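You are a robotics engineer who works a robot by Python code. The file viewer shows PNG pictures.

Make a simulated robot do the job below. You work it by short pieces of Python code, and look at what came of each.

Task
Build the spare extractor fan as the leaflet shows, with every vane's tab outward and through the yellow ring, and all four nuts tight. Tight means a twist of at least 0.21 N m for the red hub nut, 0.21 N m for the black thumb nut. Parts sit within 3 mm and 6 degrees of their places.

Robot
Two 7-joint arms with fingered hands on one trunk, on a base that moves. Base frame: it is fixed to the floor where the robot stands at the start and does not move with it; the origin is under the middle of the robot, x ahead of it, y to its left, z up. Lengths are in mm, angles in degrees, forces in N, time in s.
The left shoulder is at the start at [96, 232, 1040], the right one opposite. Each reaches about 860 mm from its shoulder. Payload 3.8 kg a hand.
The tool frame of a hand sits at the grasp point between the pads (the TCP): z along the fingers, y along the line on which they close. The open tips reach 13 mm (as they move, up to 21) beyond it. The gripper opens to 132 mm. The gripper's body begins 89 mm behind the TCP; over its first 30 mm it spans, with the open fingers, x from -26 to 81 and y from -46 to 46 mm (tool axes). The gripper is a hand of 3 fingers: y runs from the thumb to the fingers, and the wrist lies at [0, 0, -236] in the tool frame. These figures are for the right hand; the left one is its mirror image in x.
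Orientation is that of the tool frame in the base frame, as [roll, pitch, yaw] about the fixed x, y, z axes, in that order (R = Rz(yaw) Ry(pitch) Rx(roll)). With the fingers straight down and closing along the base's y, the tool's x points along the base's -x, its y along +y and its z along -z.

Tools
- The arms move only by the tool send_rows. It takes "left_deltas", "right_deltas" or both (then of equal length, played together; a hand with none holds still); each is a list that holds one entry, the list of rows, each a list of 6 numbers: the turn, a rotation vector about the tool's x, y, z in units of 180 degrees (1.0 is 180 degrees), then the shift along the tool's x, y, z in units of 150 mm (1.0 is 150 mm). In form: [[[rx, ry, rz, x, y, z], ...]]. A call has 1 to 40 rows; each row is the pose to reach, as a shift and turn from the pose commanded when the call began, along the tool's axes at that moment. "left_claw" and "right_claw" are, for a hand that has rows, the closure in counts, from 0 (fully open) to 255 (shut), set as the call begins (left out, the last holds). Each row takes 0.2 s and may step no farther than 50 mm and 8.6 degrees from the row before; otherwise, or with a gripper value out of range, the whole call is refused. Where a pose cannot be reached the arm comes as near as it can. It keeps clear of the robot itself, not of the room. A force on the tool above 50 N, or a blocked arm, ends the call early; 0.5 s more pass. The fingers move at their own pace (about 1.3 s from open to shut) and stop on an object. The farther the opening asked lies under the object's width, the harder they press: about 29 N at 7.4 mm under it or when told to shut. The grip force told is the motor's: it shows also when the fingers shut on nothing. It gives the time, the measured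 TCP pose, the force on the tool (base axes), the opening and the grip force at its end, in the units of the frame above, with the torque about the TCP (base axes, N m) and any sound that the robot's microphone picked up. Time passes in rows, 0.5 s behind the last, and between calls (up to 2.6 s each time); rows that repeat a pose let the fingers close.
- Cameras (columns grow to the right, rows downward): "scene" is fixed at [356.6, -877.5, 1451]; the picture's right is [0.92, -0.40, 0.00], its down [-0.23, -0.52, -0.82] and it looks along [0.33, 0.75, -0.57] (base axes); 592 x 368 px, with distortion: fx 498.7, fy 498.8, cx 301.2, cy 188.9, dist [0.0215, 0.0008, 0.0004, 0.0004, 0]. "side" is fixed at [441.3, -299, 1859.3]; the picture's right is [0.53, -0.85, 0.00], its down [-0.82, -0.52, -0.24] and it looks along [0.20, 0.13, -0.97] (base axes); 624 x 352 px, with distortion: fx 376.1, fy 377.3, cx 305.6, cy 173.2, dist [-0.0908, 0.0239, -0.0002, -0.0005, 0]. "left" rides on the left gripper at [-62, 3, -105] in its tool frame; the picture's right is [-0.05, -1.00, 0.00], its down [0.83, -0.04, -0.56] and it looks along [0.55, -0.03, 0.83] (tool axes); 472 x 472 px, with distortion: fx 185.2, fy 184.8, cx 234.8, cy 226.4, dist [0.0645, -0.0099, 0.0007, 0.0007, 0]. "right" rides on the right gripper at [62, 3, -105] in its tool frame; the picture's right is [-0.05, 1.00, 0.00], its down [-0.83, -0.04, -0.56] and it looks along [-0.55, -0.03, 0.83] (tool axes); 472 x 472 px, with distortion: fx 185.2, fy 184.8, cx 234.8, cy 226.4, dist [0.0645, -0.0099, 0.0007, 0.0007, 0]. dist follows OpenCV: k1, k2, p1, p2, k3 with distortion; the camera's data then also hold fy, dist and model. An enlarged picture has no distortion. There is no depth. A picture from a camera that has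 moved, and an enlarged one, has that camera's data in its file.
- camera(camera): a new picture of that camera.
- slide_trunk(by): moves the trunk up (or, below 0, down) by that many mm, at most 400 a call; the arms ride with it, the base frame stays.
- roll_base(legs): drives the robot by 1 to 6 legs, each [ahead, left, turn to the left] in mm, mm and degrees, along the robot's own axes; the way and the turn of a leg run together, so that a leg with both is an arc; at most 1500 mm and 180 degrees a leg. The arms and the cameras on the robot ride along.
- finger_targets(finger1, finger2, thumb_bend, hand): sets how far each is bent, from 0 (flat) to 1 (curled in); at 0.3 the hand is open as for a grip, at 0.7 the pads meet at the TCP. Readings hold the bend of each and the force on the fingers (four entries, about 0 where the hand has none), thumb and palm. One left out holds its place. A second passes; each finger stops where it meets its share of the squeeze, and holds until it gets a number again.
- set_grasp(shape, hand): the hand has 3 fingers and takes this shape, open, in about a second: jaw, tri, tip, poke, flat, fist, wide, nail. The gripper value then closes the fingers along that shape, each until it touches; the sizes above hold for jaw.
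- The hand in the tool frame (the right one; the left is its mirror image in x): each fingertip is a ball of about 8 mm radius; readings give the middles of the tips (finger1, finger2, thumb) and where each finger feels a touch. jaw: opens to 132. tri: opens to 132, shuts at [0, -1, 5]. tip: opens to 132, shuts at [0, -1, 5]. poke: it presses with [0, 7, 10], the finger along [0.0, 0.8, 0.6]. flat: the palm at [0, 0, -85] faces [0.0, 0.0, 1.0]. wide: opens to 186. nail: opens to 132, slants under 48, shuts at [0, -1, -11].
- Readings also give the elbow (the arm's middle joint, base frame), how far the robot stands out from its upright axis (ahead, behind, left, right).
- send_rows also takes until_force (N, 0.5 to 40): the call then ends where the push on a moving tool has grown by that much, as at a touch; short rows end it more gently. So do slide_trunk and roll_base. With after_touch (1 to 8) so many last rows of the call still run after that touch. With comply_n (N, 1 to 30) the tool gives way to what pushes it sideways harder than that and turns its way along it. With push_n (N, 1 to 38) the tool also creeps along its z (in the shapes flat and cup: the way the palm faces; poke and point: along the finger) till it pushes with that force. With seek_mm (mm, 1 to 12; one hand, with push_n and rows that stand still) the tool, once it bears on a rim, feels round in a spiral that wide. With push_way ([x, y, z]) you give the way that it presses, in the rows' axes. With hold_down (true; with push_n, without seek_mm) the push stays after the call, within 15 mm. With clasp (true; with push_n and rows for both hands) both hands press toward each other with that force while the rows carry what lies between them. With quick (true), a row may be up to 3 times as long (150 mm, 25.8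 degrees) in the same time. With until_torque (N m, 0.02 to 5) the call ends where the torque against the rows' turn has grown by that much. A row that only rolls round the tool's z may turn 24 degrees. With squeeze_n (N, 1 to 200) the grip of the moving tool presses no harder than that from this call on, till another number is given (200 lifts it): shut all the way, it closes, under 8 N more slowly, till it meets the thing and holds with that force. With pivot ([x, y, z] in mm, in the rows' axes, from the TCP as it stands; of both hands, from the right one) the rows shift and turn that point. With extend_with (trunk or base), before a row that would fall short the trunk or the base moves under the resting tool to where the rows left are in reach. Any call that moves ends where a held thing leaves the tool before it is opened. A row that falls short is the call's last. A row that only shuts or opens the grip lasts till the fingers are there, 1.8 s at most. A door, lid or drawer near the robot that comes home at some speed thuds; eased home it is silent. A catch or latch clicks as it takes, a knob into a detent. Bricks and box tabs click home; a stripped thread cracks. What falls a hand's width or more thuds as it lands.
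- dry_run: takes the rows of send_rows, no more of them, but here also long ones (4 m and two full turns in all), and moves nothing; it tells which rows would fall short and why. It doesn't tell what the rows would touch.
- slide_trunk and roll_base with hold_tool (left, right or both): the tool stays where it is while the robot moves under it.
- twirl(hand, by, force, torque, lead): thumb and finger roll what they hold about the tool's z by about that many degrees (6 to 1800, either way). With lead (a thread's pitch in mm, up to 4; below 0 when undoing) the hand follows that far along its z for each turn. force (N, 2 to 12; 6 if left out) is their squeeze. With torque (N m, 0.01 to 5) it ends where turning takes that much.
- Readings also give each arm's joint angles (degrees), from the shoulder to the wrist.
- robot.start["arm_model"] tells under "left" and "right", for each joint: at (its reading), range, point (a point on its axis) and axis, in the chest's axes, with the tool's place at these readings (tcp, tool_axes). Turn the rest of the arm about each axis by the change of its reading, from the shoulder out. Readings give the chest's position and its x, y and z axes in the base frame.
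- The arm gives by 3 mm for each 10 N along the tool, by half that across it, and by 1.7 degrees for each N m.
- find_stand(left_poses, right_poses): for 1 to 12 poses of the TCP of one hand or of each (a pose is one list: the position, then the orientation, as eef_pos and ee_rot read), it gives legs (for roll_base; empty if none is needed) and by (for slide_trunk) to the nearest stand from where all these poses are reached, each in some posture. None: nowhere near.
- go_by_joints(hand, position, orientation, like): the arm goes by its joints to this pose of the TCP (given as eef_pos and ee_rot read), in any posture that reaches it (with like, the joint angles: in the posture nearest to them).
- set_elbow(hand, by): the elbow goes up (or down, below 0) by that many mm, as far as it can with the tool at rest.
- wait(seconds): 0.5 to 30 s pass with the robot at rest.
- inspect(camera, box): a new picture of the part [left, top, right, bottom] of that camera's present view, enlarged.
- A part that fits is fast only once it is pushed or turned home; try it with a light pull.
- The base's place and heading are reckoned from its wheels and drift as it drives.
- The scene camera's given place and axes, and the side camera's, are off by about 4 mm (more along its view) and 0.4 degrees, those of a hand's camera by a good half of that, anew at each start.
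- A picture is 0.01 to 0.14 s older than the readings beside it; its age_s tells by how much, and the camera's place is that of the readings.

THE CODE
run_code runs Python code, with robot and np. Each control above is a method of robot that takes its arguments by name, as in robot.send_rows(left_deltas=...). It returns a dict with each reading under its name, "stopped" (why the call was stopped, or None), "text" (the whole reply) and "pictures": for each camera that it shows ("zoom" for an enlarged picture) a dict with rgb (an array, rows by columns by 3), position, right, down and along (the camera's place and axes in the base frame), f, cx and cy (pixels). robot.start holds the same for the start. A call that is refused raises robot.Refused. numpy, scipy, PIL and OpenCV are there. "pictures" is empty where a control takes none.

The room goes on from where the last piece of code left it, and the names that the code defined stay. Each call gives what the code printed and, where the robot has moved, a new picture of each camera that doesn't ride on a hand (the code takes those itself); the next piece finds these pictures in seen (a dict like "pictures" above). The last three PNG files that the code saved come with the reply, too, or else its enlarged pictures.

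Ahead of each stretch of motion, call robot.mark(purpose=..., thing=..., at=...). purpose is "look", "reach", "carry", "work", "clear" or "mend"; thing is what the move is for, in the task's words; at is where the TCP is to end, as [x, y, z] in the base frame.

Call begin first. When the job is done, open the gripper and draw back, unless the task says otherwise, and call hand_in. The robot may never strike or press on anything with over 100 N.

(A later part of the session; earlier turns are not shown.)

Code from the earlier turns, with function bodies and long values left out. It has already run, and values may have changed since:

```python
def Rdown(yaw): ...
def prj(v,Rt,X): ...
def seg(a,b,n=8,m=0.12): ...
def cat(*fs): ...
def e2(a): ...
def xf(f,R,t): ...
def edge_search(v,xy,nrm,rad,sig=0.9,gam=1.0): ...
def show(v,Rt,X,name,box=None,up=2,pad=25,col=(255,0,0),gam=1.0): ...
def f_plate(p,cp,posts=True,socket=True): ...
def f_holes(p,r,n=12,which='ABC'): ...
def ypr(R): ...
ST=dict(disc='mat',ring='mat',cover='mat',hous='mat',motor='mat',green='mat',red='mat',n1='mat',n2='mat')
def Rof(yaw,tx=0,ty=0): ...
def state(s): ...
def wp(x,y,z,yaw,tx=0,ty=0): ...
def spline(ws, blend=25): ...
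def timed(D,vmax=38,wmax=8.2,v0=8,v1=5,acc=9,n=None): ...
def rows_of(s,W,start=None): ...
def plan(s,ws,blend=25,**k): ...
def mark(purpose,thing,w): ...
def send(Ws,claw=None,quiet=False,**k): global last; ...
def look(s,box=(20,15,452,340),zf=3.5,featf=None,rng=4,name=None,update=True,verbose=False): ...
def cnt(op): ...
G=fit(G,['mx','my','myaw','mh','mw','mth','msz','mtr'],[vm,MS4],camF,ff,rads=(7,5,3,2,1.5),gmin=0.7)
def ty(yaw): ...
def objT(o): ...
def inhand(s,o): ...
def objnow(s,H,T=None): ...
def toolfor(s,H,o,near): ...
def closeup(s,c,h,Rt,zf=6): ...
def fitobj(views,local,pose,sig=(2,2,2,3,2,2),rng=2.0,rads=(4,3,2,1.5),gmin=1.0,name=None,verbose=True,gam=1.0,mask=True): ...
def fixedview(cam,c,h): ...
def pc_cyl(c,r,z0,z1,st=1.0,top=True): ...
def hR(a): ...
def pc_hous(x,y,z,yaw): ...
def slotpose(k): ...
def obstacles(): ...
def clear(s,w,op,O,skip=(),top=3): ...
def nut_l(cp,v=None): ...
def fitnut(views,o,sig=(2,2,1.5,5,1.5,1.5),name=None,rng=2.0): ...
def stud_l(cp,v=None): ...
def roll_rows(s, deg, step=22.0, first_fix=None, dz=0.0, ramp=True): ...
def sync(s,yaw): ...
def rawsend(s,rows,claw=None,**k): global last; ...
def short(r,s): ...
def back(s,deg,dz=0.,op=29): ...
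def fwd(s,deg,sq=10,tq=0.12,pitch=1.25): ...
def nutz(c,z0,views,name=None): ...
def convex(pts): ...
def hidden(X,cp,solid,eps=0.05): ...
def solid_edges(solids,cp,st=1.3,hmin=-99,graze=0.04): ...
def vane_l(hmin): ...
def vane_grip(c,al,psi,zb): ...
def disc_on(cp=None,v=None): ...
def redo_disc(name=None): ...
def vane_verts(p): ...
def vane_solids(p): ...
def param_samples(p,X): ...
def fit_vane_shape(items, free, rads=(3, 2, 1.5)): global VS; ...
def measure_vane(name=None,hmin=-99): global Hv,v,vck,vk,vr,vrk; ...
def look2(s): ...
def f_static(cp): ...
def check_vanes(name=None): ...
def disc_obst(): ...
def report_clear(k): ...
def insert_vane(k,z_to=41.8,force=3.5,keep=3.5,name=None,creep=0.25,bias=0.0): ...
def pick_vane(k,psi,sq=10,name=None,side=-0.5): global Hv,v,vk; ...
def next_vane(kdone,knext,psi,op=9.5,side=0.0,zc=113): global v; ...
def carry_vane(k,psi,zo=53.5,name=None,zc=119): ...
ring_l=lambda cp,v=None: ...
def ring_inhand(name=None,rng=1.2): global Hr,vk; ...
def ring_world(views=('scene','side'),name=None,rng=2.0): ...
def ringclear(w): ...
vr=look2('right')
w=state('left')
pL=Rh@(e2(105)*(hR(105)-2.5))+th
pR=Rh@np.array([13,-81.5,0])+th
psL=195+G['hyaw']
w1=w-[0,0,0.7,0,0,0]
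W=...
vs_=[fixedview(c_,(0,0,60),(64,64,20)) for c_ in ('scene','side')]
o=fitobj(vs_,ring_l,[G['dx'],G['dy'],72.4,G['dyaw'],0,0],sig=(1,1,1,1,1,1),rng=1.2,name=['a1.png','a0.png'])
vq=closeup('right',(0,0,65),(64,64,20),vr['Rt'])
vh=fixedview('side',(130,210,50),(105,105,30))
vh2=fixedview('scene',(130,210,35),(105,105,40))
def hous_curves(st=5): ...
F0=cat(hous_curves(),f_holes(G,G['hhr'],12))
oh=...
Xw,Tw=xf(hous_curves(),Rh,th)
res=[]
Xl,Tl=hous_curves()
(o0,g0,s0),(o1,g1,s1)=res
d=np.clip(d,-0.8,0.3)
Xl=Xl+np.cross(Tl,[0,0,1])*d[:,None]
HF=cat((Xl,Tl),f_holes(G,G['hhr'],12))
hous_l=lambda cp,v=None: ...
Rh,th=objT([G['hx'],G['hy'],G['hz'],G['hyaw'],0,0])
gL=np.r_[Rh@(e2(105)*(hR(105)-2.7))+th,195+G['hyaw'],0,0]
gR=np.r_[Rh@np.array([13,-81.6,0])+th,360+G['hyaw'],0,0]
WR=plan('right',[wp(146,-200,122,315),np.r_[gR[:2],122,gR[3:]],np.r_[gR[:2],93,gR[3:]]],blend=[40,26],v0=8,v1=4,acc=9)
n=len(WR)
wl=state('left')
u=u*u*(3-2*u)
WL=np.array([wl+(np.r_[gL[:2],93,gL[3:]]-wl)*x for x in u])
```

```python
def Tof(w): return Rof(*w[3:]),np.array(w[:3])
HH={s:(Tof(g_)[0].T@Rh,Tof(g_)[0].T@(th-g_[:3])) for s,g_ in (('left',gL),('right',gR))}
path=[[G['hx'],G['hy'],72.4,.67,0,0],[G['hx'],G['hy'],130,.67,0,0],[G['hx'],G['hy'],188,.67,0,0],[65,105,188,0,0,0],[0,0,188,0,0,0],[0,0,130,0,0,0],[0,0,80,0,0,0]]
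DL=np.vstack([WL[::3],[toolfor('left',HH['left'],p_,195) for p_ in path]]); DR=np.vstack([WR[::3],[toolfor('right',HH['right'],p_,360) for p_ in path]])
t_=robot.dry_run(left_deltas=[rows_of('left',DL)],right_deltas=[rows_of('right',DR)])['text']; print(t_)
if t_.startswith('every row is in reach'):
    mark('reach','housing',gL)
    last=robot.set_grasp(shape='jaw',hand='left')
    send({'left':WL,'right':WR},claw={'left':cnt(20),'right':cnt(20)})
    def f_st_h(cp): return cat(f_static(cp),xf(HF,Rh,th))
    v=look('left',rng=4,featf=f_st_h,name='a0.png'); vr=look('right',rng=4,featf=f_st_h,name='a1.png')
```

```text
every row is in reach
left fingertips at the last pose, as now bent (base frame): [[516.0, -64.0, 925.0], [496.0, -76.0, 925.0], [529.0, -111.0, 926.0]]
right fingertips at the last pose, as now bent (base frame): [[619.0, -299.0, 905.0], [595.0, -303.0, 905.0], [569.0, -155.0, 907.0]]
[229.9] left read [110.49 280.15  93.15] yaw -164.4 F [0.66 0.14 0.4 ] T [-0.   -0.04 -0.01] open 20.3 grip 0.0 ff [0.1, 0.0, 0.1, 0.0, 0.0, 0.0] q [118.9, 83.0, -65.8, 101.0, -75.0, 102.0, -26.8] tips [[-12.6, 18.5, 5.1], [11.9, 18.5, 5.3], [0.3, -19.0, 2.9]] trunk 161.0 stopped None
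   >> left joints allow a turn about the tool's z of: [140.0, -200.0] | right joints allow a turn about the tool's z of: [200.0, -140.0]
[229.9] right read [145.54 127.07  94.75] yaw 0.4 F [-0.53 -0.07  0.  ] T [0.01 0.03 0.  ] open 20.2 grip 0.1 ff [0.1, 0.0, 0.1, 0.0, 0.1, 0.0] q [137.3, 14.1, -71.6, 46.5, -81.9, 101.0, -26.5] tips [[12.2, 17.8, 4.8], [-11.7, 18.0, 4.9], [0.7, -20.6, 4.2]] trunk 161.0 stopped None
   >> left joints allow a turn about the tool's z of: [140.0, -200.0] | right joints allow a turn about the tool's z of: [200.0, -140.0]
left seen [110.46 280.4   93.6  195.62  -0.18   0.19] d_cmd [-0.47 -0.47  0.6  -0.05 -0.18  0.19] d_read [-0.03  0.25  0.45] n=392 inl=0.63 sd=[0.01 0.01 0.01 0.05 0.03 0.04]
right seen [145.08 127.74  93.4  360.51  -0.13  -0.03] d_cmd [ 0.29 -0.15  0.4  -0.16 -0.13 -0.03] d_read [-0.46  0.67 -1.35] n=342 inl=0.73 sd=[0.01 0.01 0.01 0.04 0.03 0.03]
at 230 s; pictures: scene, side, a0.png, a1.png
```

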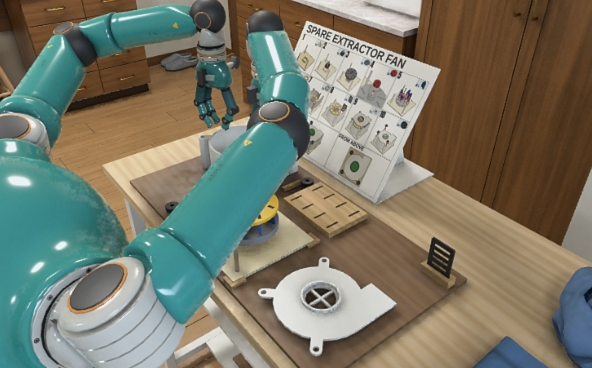

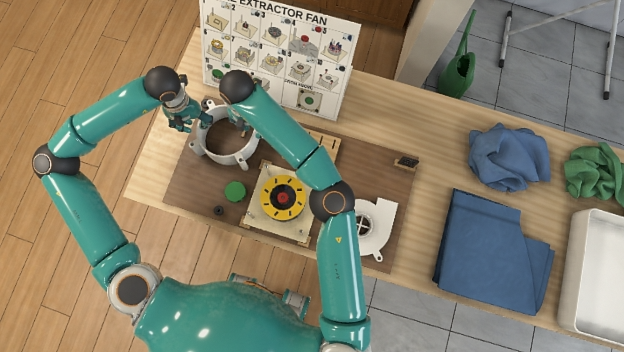

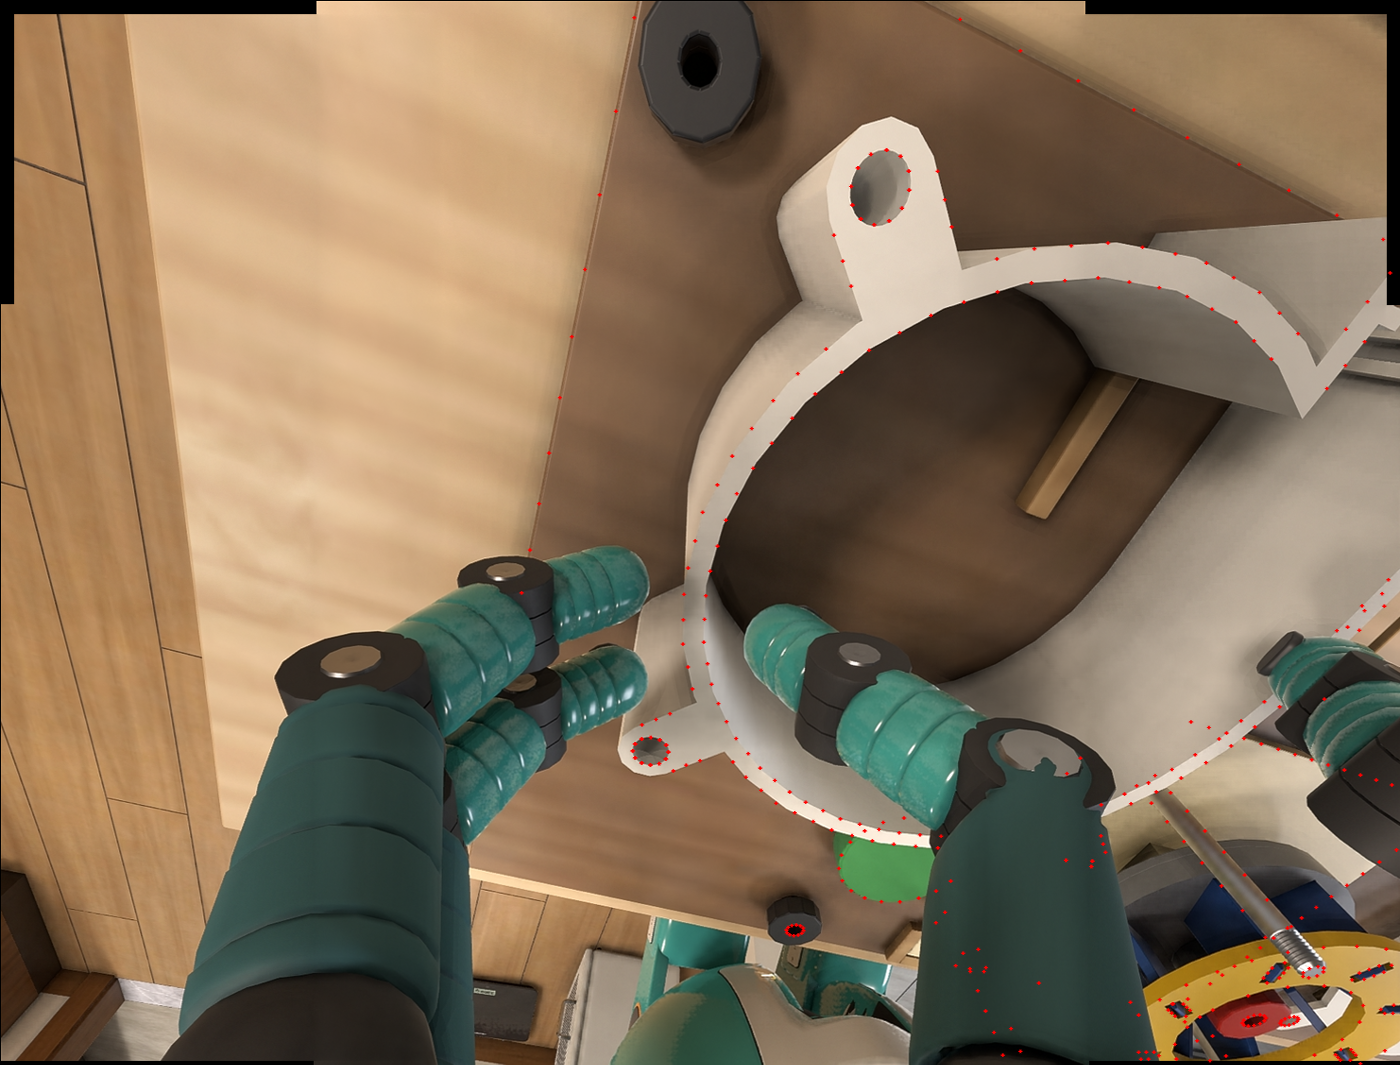

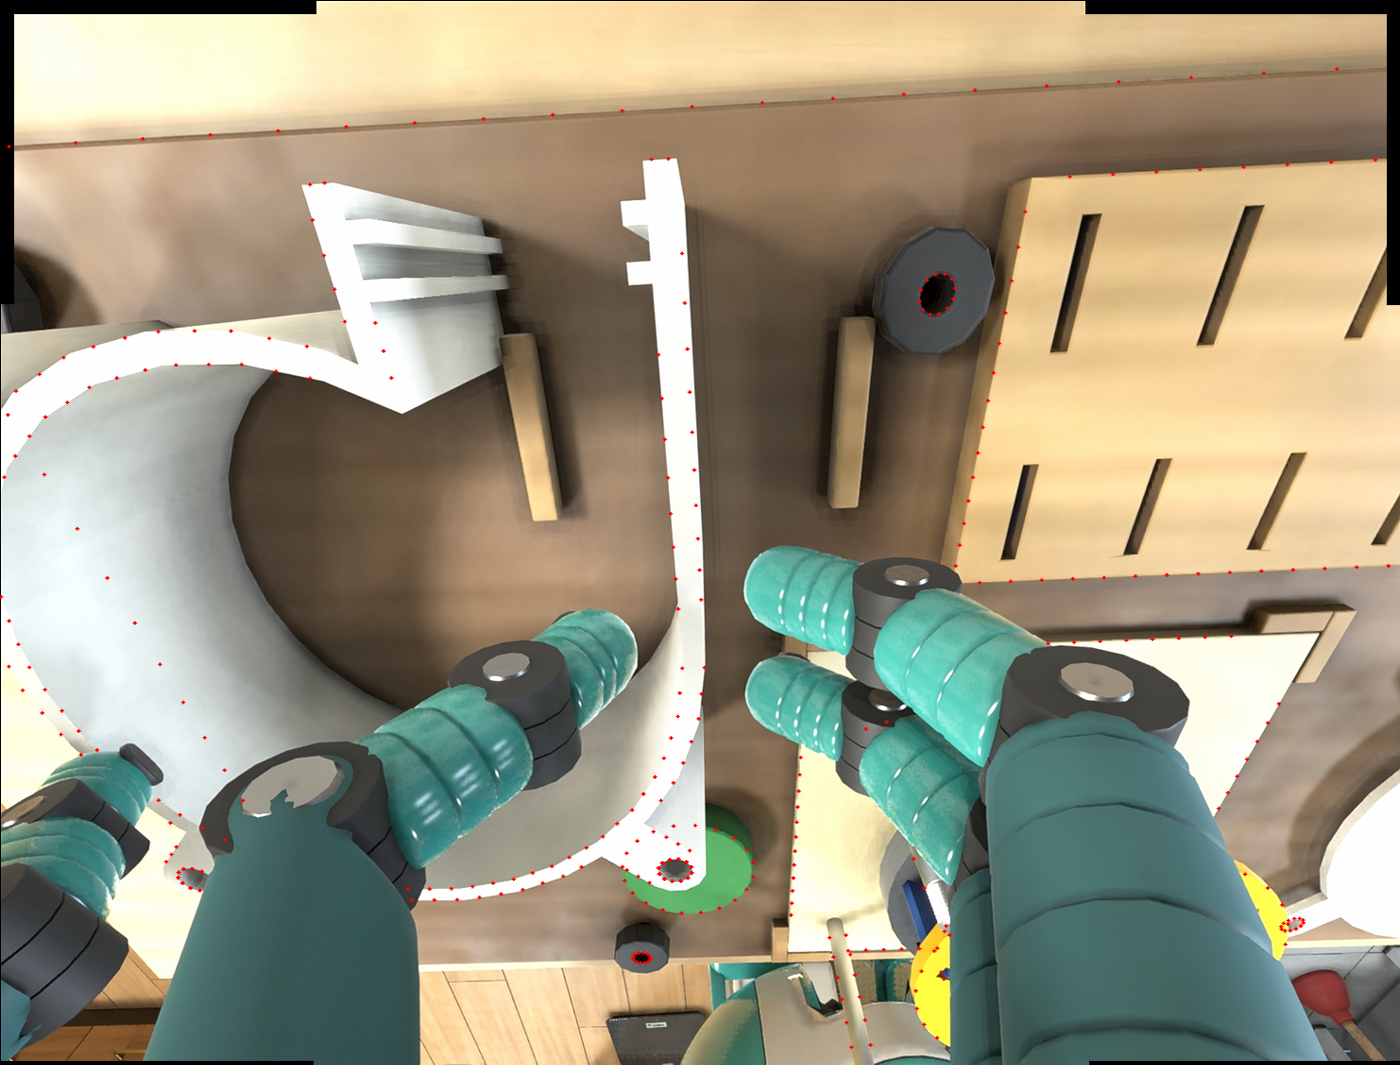

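```python
COV_scene=fixedview('scene',(0,-216,5),(105,105,10)); GR_scene=fixedview('scene',(199,-294,35),(25,40,42)); GR_side=fixedview('side',(199,-294,35),(25,40,42))
u=np.array([.14,.42,.72,.92,1])
wl,wr=state('left'),state('right')
send({'left':np.array([wl+(gL-wl)*x for x in u]),'right':np.array([wr+(gR-wr)*x for x in u])},quiet=True)
send({'left':np.array([state('left')]),'right':np.array([state('right')])},claw={'left':255,'right':255},squeeze_n=20)
ST['hous']='hand'
def f_st_p(cp): return cat(f_static(cp),f_plate(G,cp,posts=True,socket=False))
v=look('left',rng=2,featf=f_st_h); vr=look('right',rng=2,featf=f_st_h)
def hous_inhand(names=(None,None),rng=0.8):
    for s,v_,n in (('left',v,names[0]),('right',vr,names[1])):
        o=objnow(s,HH[s]); o=fitobj([v_],hous_l,o,sig=(1,1,1,1,1,1),rng=rng,name=[n],rads=(4,3,2,1.5),verbose=False); HH[s]=inhand(s,o); print(s,'housing',o,'in hand',HH[s][1],ypr(HH[s][0]@Rdown(0)))
hous_inhand(('a0.png','a1.png'))
```

```text
[232.5] left read [110.54 280.34  68.95] yaw -164.5 F [ 0.77 -0.2   0.  ] T [ 0.03  0.01 -0.03] open 0.0 grip 20.2 ff [6.1, 6.4, 0.0, 0.1, 12.4, 0.0] q [116.2, 83.4, -66.4, 103.0, -76.9, 99.1, -26.4] tips [[-11.5, 6.3, 4.5], [11.4, 7.0, 5.6], [-0.3, -10.5, 4.2]] trunk 161.0 stopped None
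   >> left joints allow a turn about the tool's z of: [140.0, -200.0] | right joints allow a turn about the tool's z of: [200.0, -140.0]
[232.5] right read [145.33 127.43  67.65] yaw 0.6 F [-0.29 -0.34 -0.3 ] T [-0.    0.03  0.02] open 0.7 grip 20.0 ff [5.9, 6.5, 0.0, 0.1, 12.7, 0.0] q [134.7, 14.6, -72.5, 49.6, -82.9, 98.7, -25.1] tips [[12.8, 7.8, 4.7], [-12.2, 7.8, 4.7], [-0.4, -8.9, 4.2]] trunk 161.0 stopped None
   >> left joints allow a turn about the tool's z of: [140.0, -200.0] | right joints allow a turn about the tool's z of: [200.0, -140.0]
left seen [110.74 281.81  69.63 195.62   0.22  -0.04] d_cmd [-0.19  0.94 -0.77 -0.06  0.22 -0.04] d_read [0.21 1.47 0.68] n=227 inl=0.67 sd=[0.01 0.01 0.01 0.04 0.03 0.04]
right seen [145.21 128.19  66.99 360.55  -0.14  -0.06] d_cmd [ 0.42  0.3   0.59 -0.12 -0.14 -0.06] d_read [-0.12  0.76 -0.66] n=279 inl=0.65 sd=[0.01 0.01 0.01 0.03 0.03 0.03]
left housing [130.83 209.96  72.44   0.69  -0.03  -0.01] in hand [ -0.01 -74.6   -3.08] [  -0.23   -0.1  -165.07]
right housing [130.84 209.83  72.51   0.68  -0.05  -0.05] in hand [-13.57 -81.75  -5.73] [-0.09  0.01 -0.13]
at 233 s; pictures: scene, side, a0.png, a1.png
```

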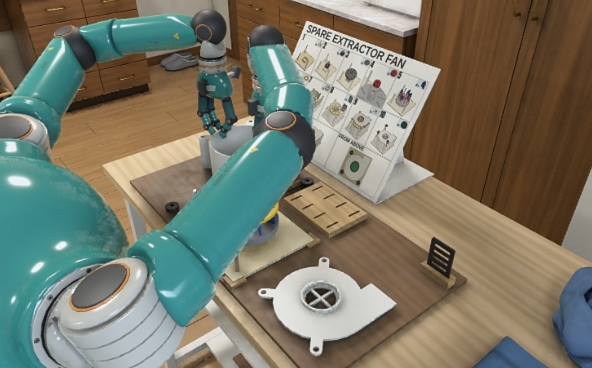

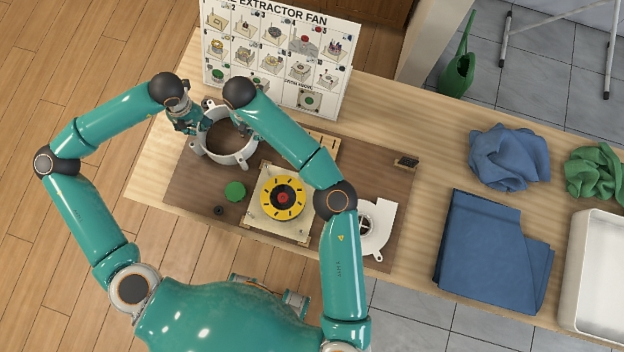

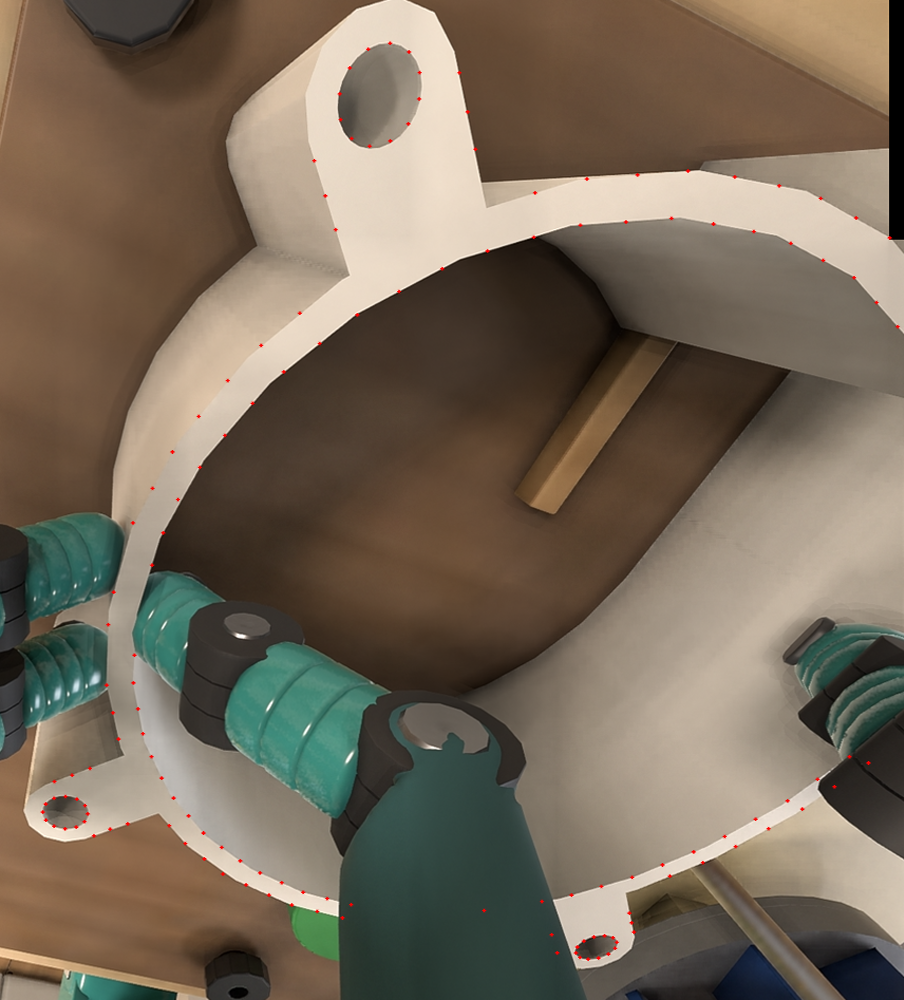

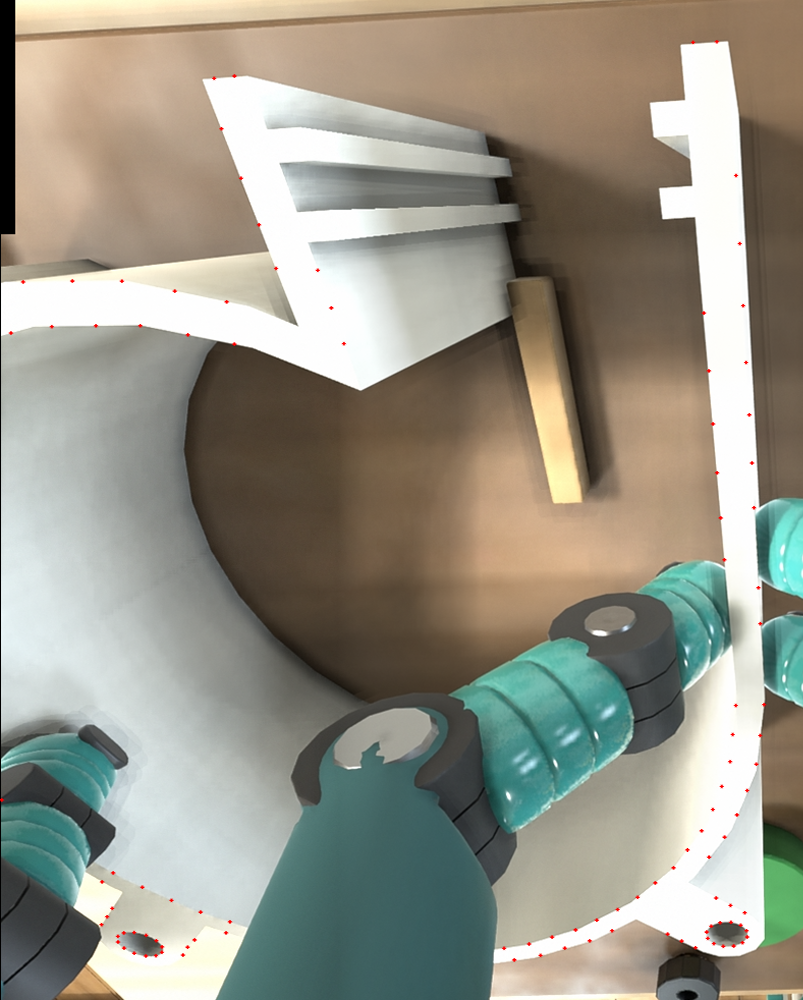

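```python
def both(Os,**k):
    return send({s:np.array([toolfor(s,HH[s],o_,state(s)[3]) for o_ in Os]) for s in ('left','right')},**k)
def hous_now():
    a,b=objnow('left',HH['left']),objnow('right',HH['right']); return (a+b)/2
def tie(o):
    for s in HH: HH[s]=inhand(s,o)
o=hous_now(); tie(o); mark('carry','housing',toolfor('left',HH['left'],[0,0,88,0,0,0],195))
both([o+[0,0,d_,0,0,0] for d_ in (2,7,15,24,32)])
Hs=dict(HH); v=look('left',rng=3); vr=look('right',rng=3); hous_inhand(('a0.png','a1.png'))
```

```text
[234.0] left read [111.09 279.68 101.35] yaw -164.5 F [ 0.02 -0.32 -1.1 ] T [ 0.01  0.02 -0.02] open 0.4 grip 20.0 ff [8.8, 9.2, 0.0, 0.0, 18.5, 0.1] q [119.3, 82.6, -64.7, 100.4, -75.3, 103.5, -26.8] tips [[-11.5, 6.3, 4.5], [11.4, 7.0, 5.6], [0.3, -9.6, 3.6]] trunk 161.0 stopped None
   >> left joints allow a turn about the tool's z of: [140.0, -200.0] | right joints allow a turn about the tool's z of: [200.0, -140.0]
[234.0] right read [145.5  127.7   99.85] yaw 0.4 F [ 0.51  0.38 -2.  ] T [-0.03 -0.   -0.01] open 0.7 grip 20.0 ff [9.4, 9.2, 0.0, 0.1, 18.9, 0.0] q [137.8, 14.0, -71.4, 45.9, -81.7, 101.6, -26.8] tips [[12.8, 7.8, 4.7], [-12.2, 7.8, 4.7], [-0.1, -8.6, 3.6]] trunk 161.0 stopped None
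   >> left joints allow a turn about the tool's z of: [140.0, -200.0] | right joints allow a turn about the tool's z of: [200.0, -140.0]
left seen [111.18 280.83 102.26 195.51   0.36  -0.17] d_cmd [ 0.43 -0.98  0.63 -0.11  0.13 -0.12] d_read [0.09 1.15 0.91] n=191 inl=0.59 sd=[0.03 0.03 0.01 0.17 0.1  0.1 ]
right seen [144.54 127.61  99.32 360.51  -0.13  -0.08] d_cmd [-0.67 -0.58  0.34 -0.04  0.01 -0.02] d_read [-0.96 -0.09 -0.52] n=177 inl=0.62 sd=[0.03 0.02 0.02 0.11 0.09 0.11]
left housing [130.69 208.84 105.23   0.29   0.08  -0.15] in hand [  0.43 -74.57  -3.37] [  -0.26   -0.09 -164.78]
right housing [130.68 209.37 105.02   0.33  -0.    -0.05] in hand [-13.13 -81.86  -5.91] [-0.13  0.02  0.18]
at 234 s; pictures: scene, side, a0.png, a1.png
```

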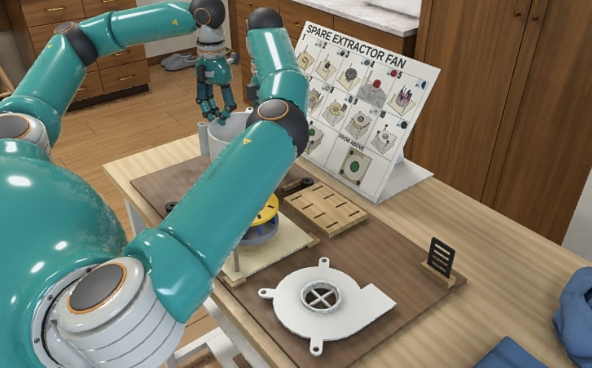

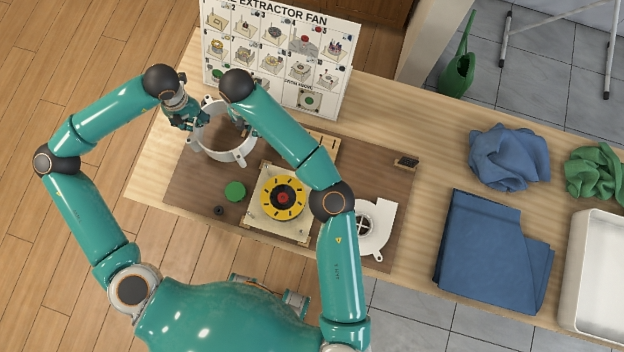

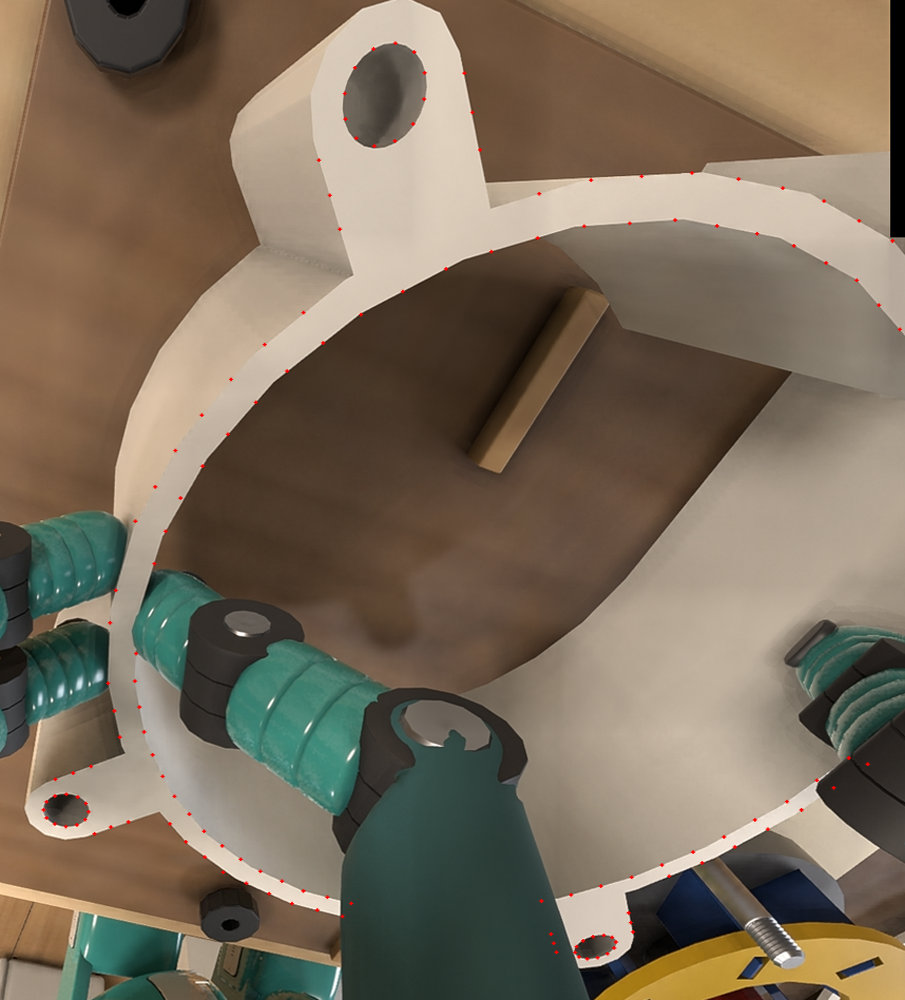

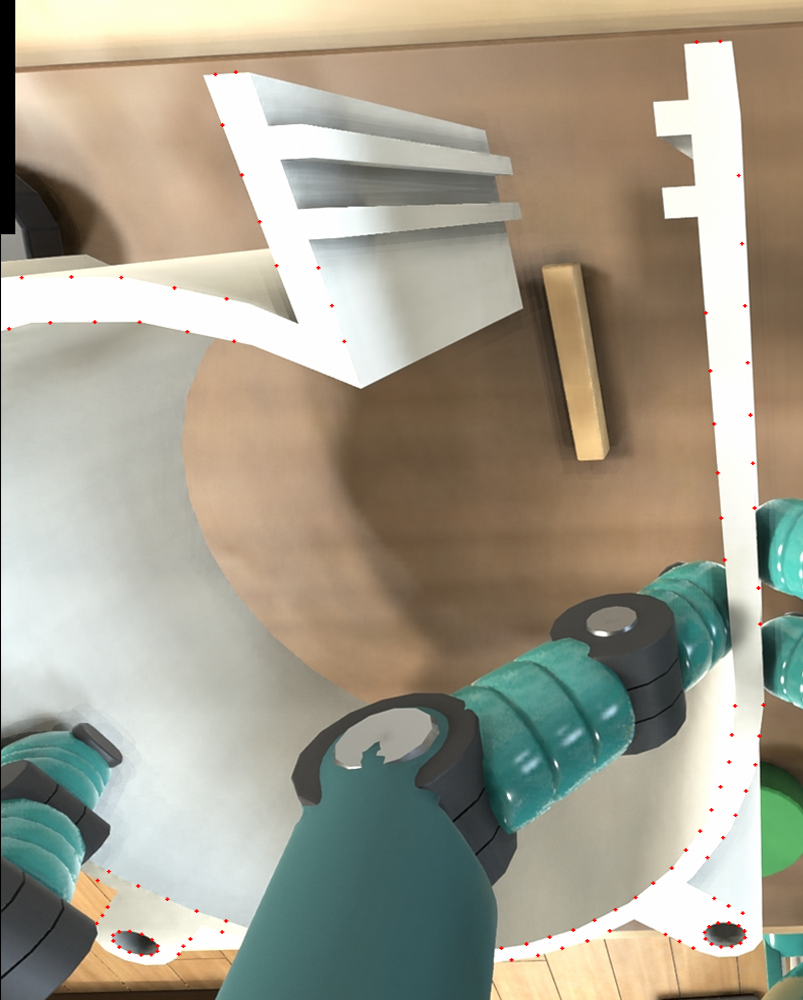

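```python
from scipy.spatial import cKDTree
o=hous_now(); tie(o)
Os=timed(spline([o,np.r_[o[:2],192,0.2,0,0],np.array([0,0,192,0,0,0.]),np.array([0,0,179,0,0,0.])],[55,12]),vmax=28,v0=5,v1=2.5,acc=5)
PH=pc_hous(0,0,0,0); PH=PH[PH[:,2]<-60]; Ob=np.concatenate([pc_cyl((G[a+'x'],G[a+'y']),4,60,94.4) for a in 'ABC']+[pc_cyl((0.9,-0.3),59,60,74,2)]); kd=cKDTree(Ob)
print(len(Os),[round(kd.query(PH@objT(o_)[0].T+o_[:3])[0].min(),1) for o_ in Os])
both(Os)
v=look('left',rng=4,featf=f_st_p,name='a0.png'); vr=look('right',rng=4,featf=f_st_p,name='a1.png'); hous_inhand()
```

```text
17 [np.float64(60.4), np.float64(59.7), np.float64(59.7), np.float64(58.5), np.float64(48.8), np.float64(37.5), np.float64(22.1), np.float64(22.3), np.float64(39.0), np.float64(40.7), np.float64(29.6), np.float64(24.7), np.float64(21.3), np.float64(21.1), np.float64(19.5), np.float64(13.3), np.float64(9.5)]
[237.9] left read [-18.14  70.09 175.55] yaw -164.4 F [ 1.2  -1.35 -2.  ] T [ 0.02  0.03 -0.01] open 0.3 grip 19.8 ff [8.9, 8.9, 0.0, 0.1, 19.5, 0.0] q [146.9, 61.5, -73.9, 113.5, -55.7, 97.6, 12.9] tips [[-12.2, 5.0, 5.3], [11.4, 7.0, 5.6], [0.3, -9.7, 4.3]] trunk 161.0 stopped None
   >> left joints allow a turn about the tool's z of: [190.0, -170.0] | right joints allow a turn about the tool's z of: [190.0, -170.0]
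[237.9] right read [ 16.19 -82.18 173.05] yaw 0.5 F [ 0.26  1.38 -0.4 ] T [0.   0.01 0.01] open 0.0 grip 20.0 ff [9.0, 8.4, 0.1, 0.0, 19.2, 0.1] q [140.2, 60.5, -68.7, 108.5, -60.5, 101.8, -6.0] tips [[12.8, 7.8, 4.7], [-12.2, 7.8, 4.7], [0.3, -9.0, 3.8]] trunk 161.0 stopped None
   >> left joints allow a turn about the tool's z of: [190.0, -170.0] | right joints allow a turn about the tool's z of: [190.0, -170.0]
left seen [-19.02  70.64 176.37 195.6    0.43  -0.09] d_cmd [ 0.1  -1.19  0.25  0.4   0.11 -0.03] d_read [-0.88  0.55  0.83] n=429 inl=0.50 sd=[0.02 0.01 0.01 0.11 0.07 0.04]
right seen [ 14.1  -83.44 171.5  360.52   0.31   0.07] d_cmd [ 0.69 -1.87 -1.72  0.32  0.48  0.05] d_read [-2.09 -1.25 -1.54] n=436 inl=0.56 sd=[0.03 0.01 0.01 0.11 0.08 0.04]
left housing [  0.44  -1.66 178.32   0.19   0.83  -0.03] in hand [  0.69 -74.86  -2.46] [   0.41    0.05 -164.59]
right housing [  0.48  -1.5  178.32   0.23   0.79   0.01] in hand [-12.88 -82.09  -6.36] [-0.48 -0.06  0.29]
at 238 s; pictures: scene, side, a0.png, a1.png
```

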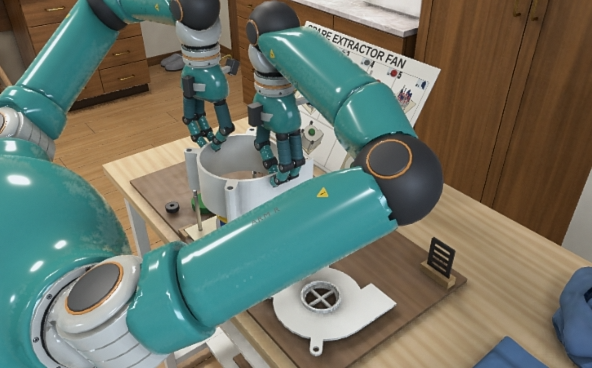

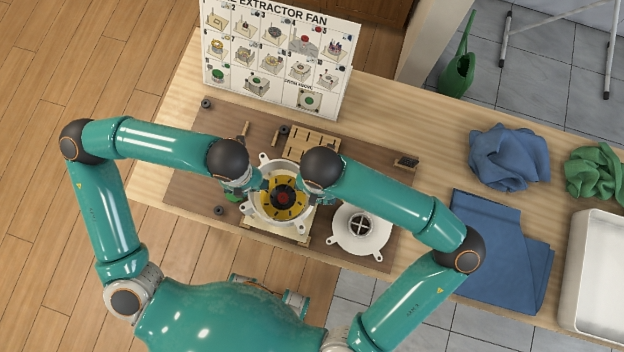

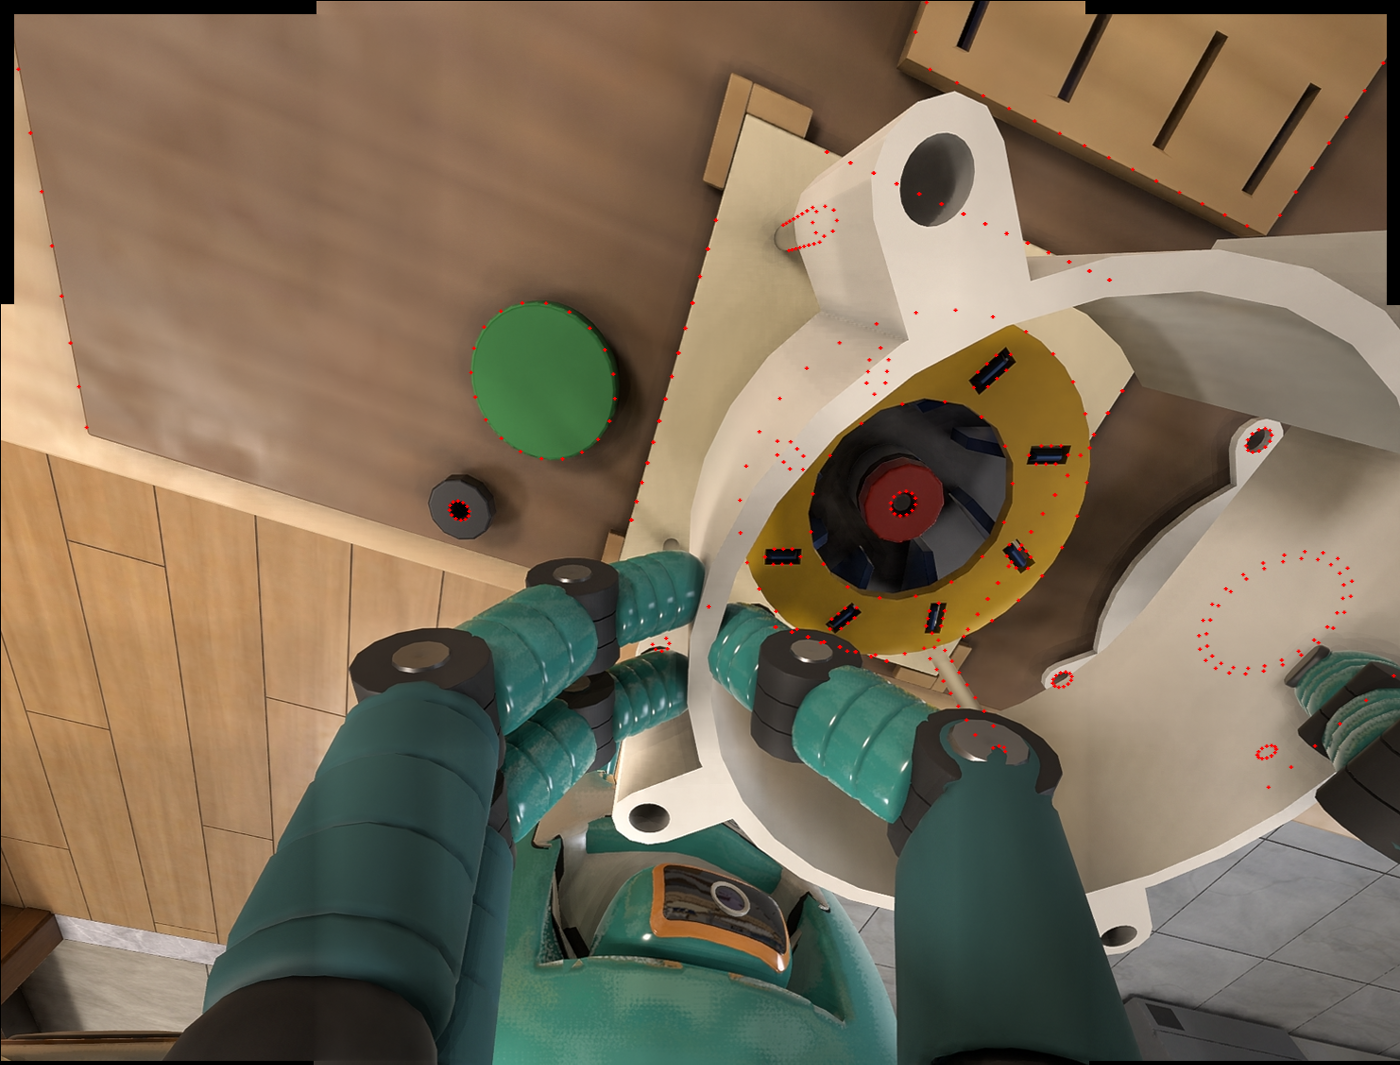

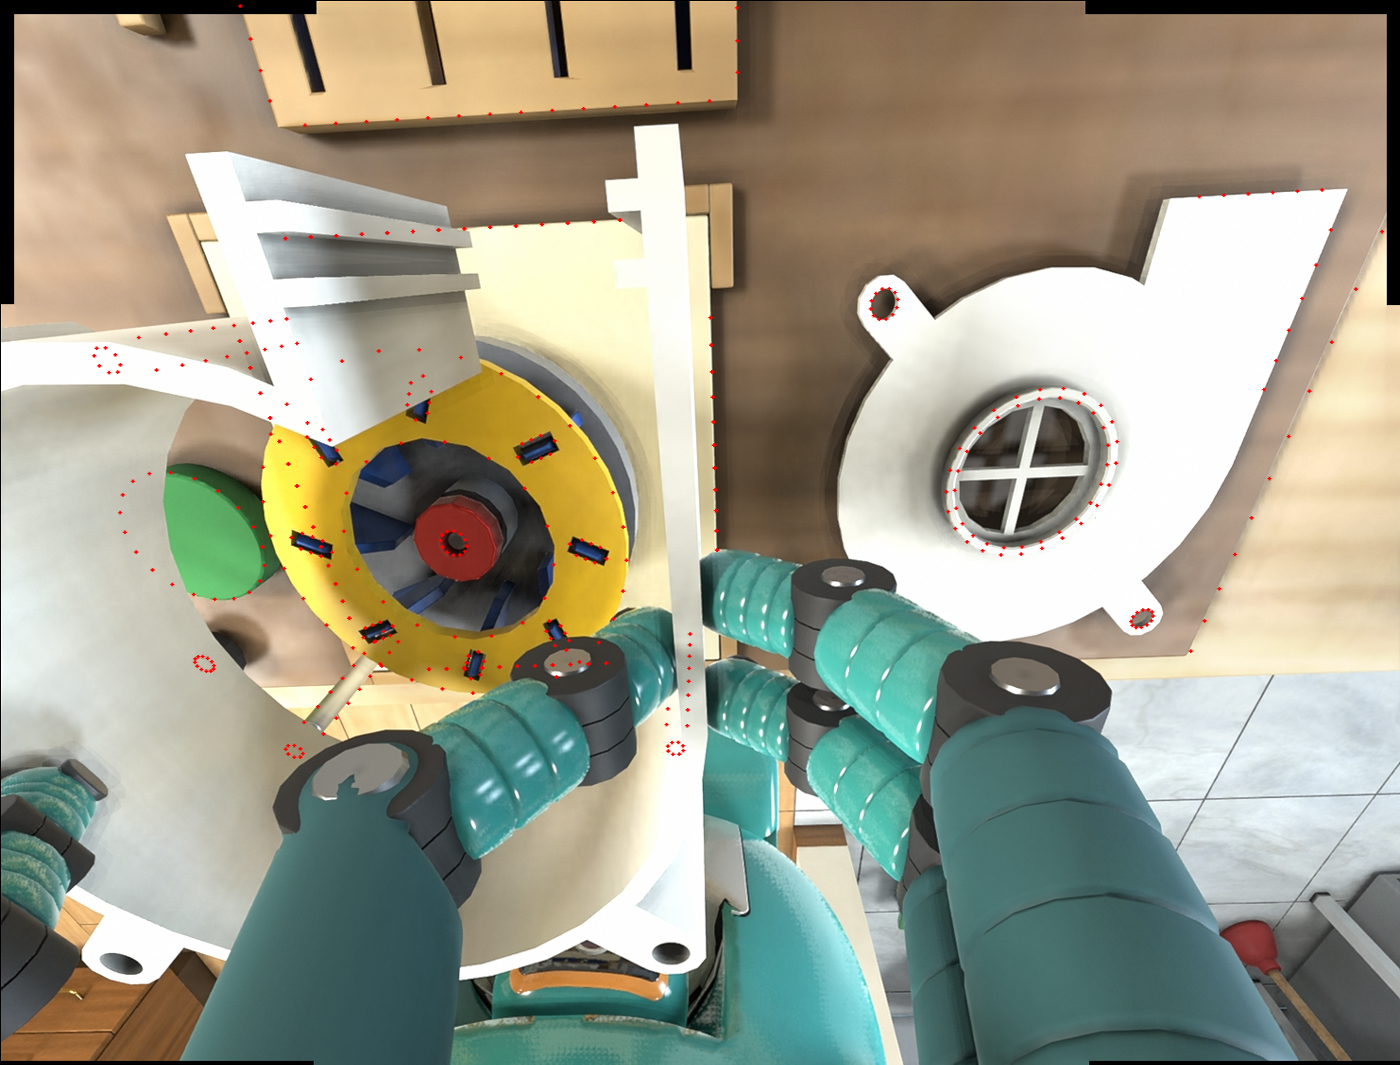

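```python
def hous_fixed(name=None):
    o=hous_now(); vs=[fixedview(c_,o[:3],(105,105,5)) for c_ in ('scene','side')]
    return fitobj(vs,hous_l,o,sig=(1,1,1,1,1,1),rng=0,rads=(4,3,2,1.5),name=name)
of=hous_fixed(); o=hous_now(); print(o)
tie(o); t0=np.array([0,0,175.5,0,0,0.])
Os=[o+(t0-o)*x for x in (.45,.85,1)]+[np.array([0,0,z,0,0,0.]) for z in (174,172.5,171,169,166,162)]
both(Os,until_force=3.5)
v=look('left',rng=3,featf=f_st_p); vr=look('right',rng=3,featf=f_st_p); hous_inhand(); of=hous_fixed()
vs=fixedview('scene',(-66,68,90),(25,25,25)); show(vs,vs['Rt'],None,'a0.png',box=[0,0,3000,3000],up=None)
```

```text
[('scene', 142, 151, 0.14), ('side', 141, 170, 0.18)]
ox=0.34(0.02) oy=-1.33(0.03) oz=178.75(0.03) oyaw=0.17(0.02) otx=0.95(0.02) oty=0.02(0.02)
[  0.46  -1.58 178.32   0.21   0.81  -0.01]
[240.2] left read [-17.96  71.59 158.55] yaw -164.6 F [ 0.4  -0.83 -1.7 ] T [ 0.03 -0.01 -0.04] open 0.3 grip 19.6 ff [8.6, 9.1, 0.0, 0.0, 19.2, 0.1] q [144.7, 62.7, -73.9, 116.0, -57.3, 95.3, 13.2] tips [[-12.2, 5.0, 5.3], [11.4, 7.0, 5.6], [0.3, -9.7, 4.3]] trunk 161.0 stopped None
   >> left joints allow a turn about the tool's z of: [190.0, -170.0] | right joints allow a turn about the tool's z of: [190.0, -170.0]
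[240.2] right read [ 15.87 -80.65 156.15] yaw 0.5 F [-0.52  1.58 -1.6 ] T [ 0.   -0.02  0.02] open 0.0 grip 19.9 ff [9.1, 8.7, 0.0, 0.0, 19.4, 0.0] q [138.9, 59.9, -69.4, 109.9, -61.9, 100.8, -5.0] tips [[12.8, 7.8, 4.7], [-12.2, 7.8, 4.7], [-0.8, -8.1, 3.8]] trunk 161.0 stopped None
   >> left joints allow a turn about the tool's z of: [190.0, -170.0] | right joints allow a turn about the tool's z of: [190.0, -170.0]
left seen [-18.77  73.02 159.37 195.5   -0.6    0.07] d_cmd [ 0.45  0.76  0.34  0.11 -0.22  0.15] d_read [-0.81  1.43  0.82] n=412 inl=0.43 sd=[0.02 0.01 0.01 0.1  0.07 0.05]
right seen [ 14.18 -81.21 156.42 360.47  -0.35   0.04] d_cmd [ 0.84  0.78  0.08  0.15  0.16 -0.05] d_read [-1.69 -0.56  0.28] n=428 inl=0.52 sd=[0.02 0.01 0.01 0.1  0.07 0.04]
left housing [  0.67   0.75 162.26   0.19   0.05   0.09] in hand [  0.59 -74.86  -2.16] [   0.64    0.15 -164.69]
right housing [  0.6    0.78 162.2    0.22   0.06   0.09] in hand [-12.92 -82.07  -6.27] [-0.41  0.05  0.25]
[('scene', 135, 147, 0.12), ('side', 140, 170, 0.16)]
ox=0.78(0.02) oy=0.79(0.03) oz=162.15(0.03) oyaw=0.14(0.02) otx=0.05(0.02) oty=0.01(0.02)
at 240 s; pictures: scene, side, a0.png
```

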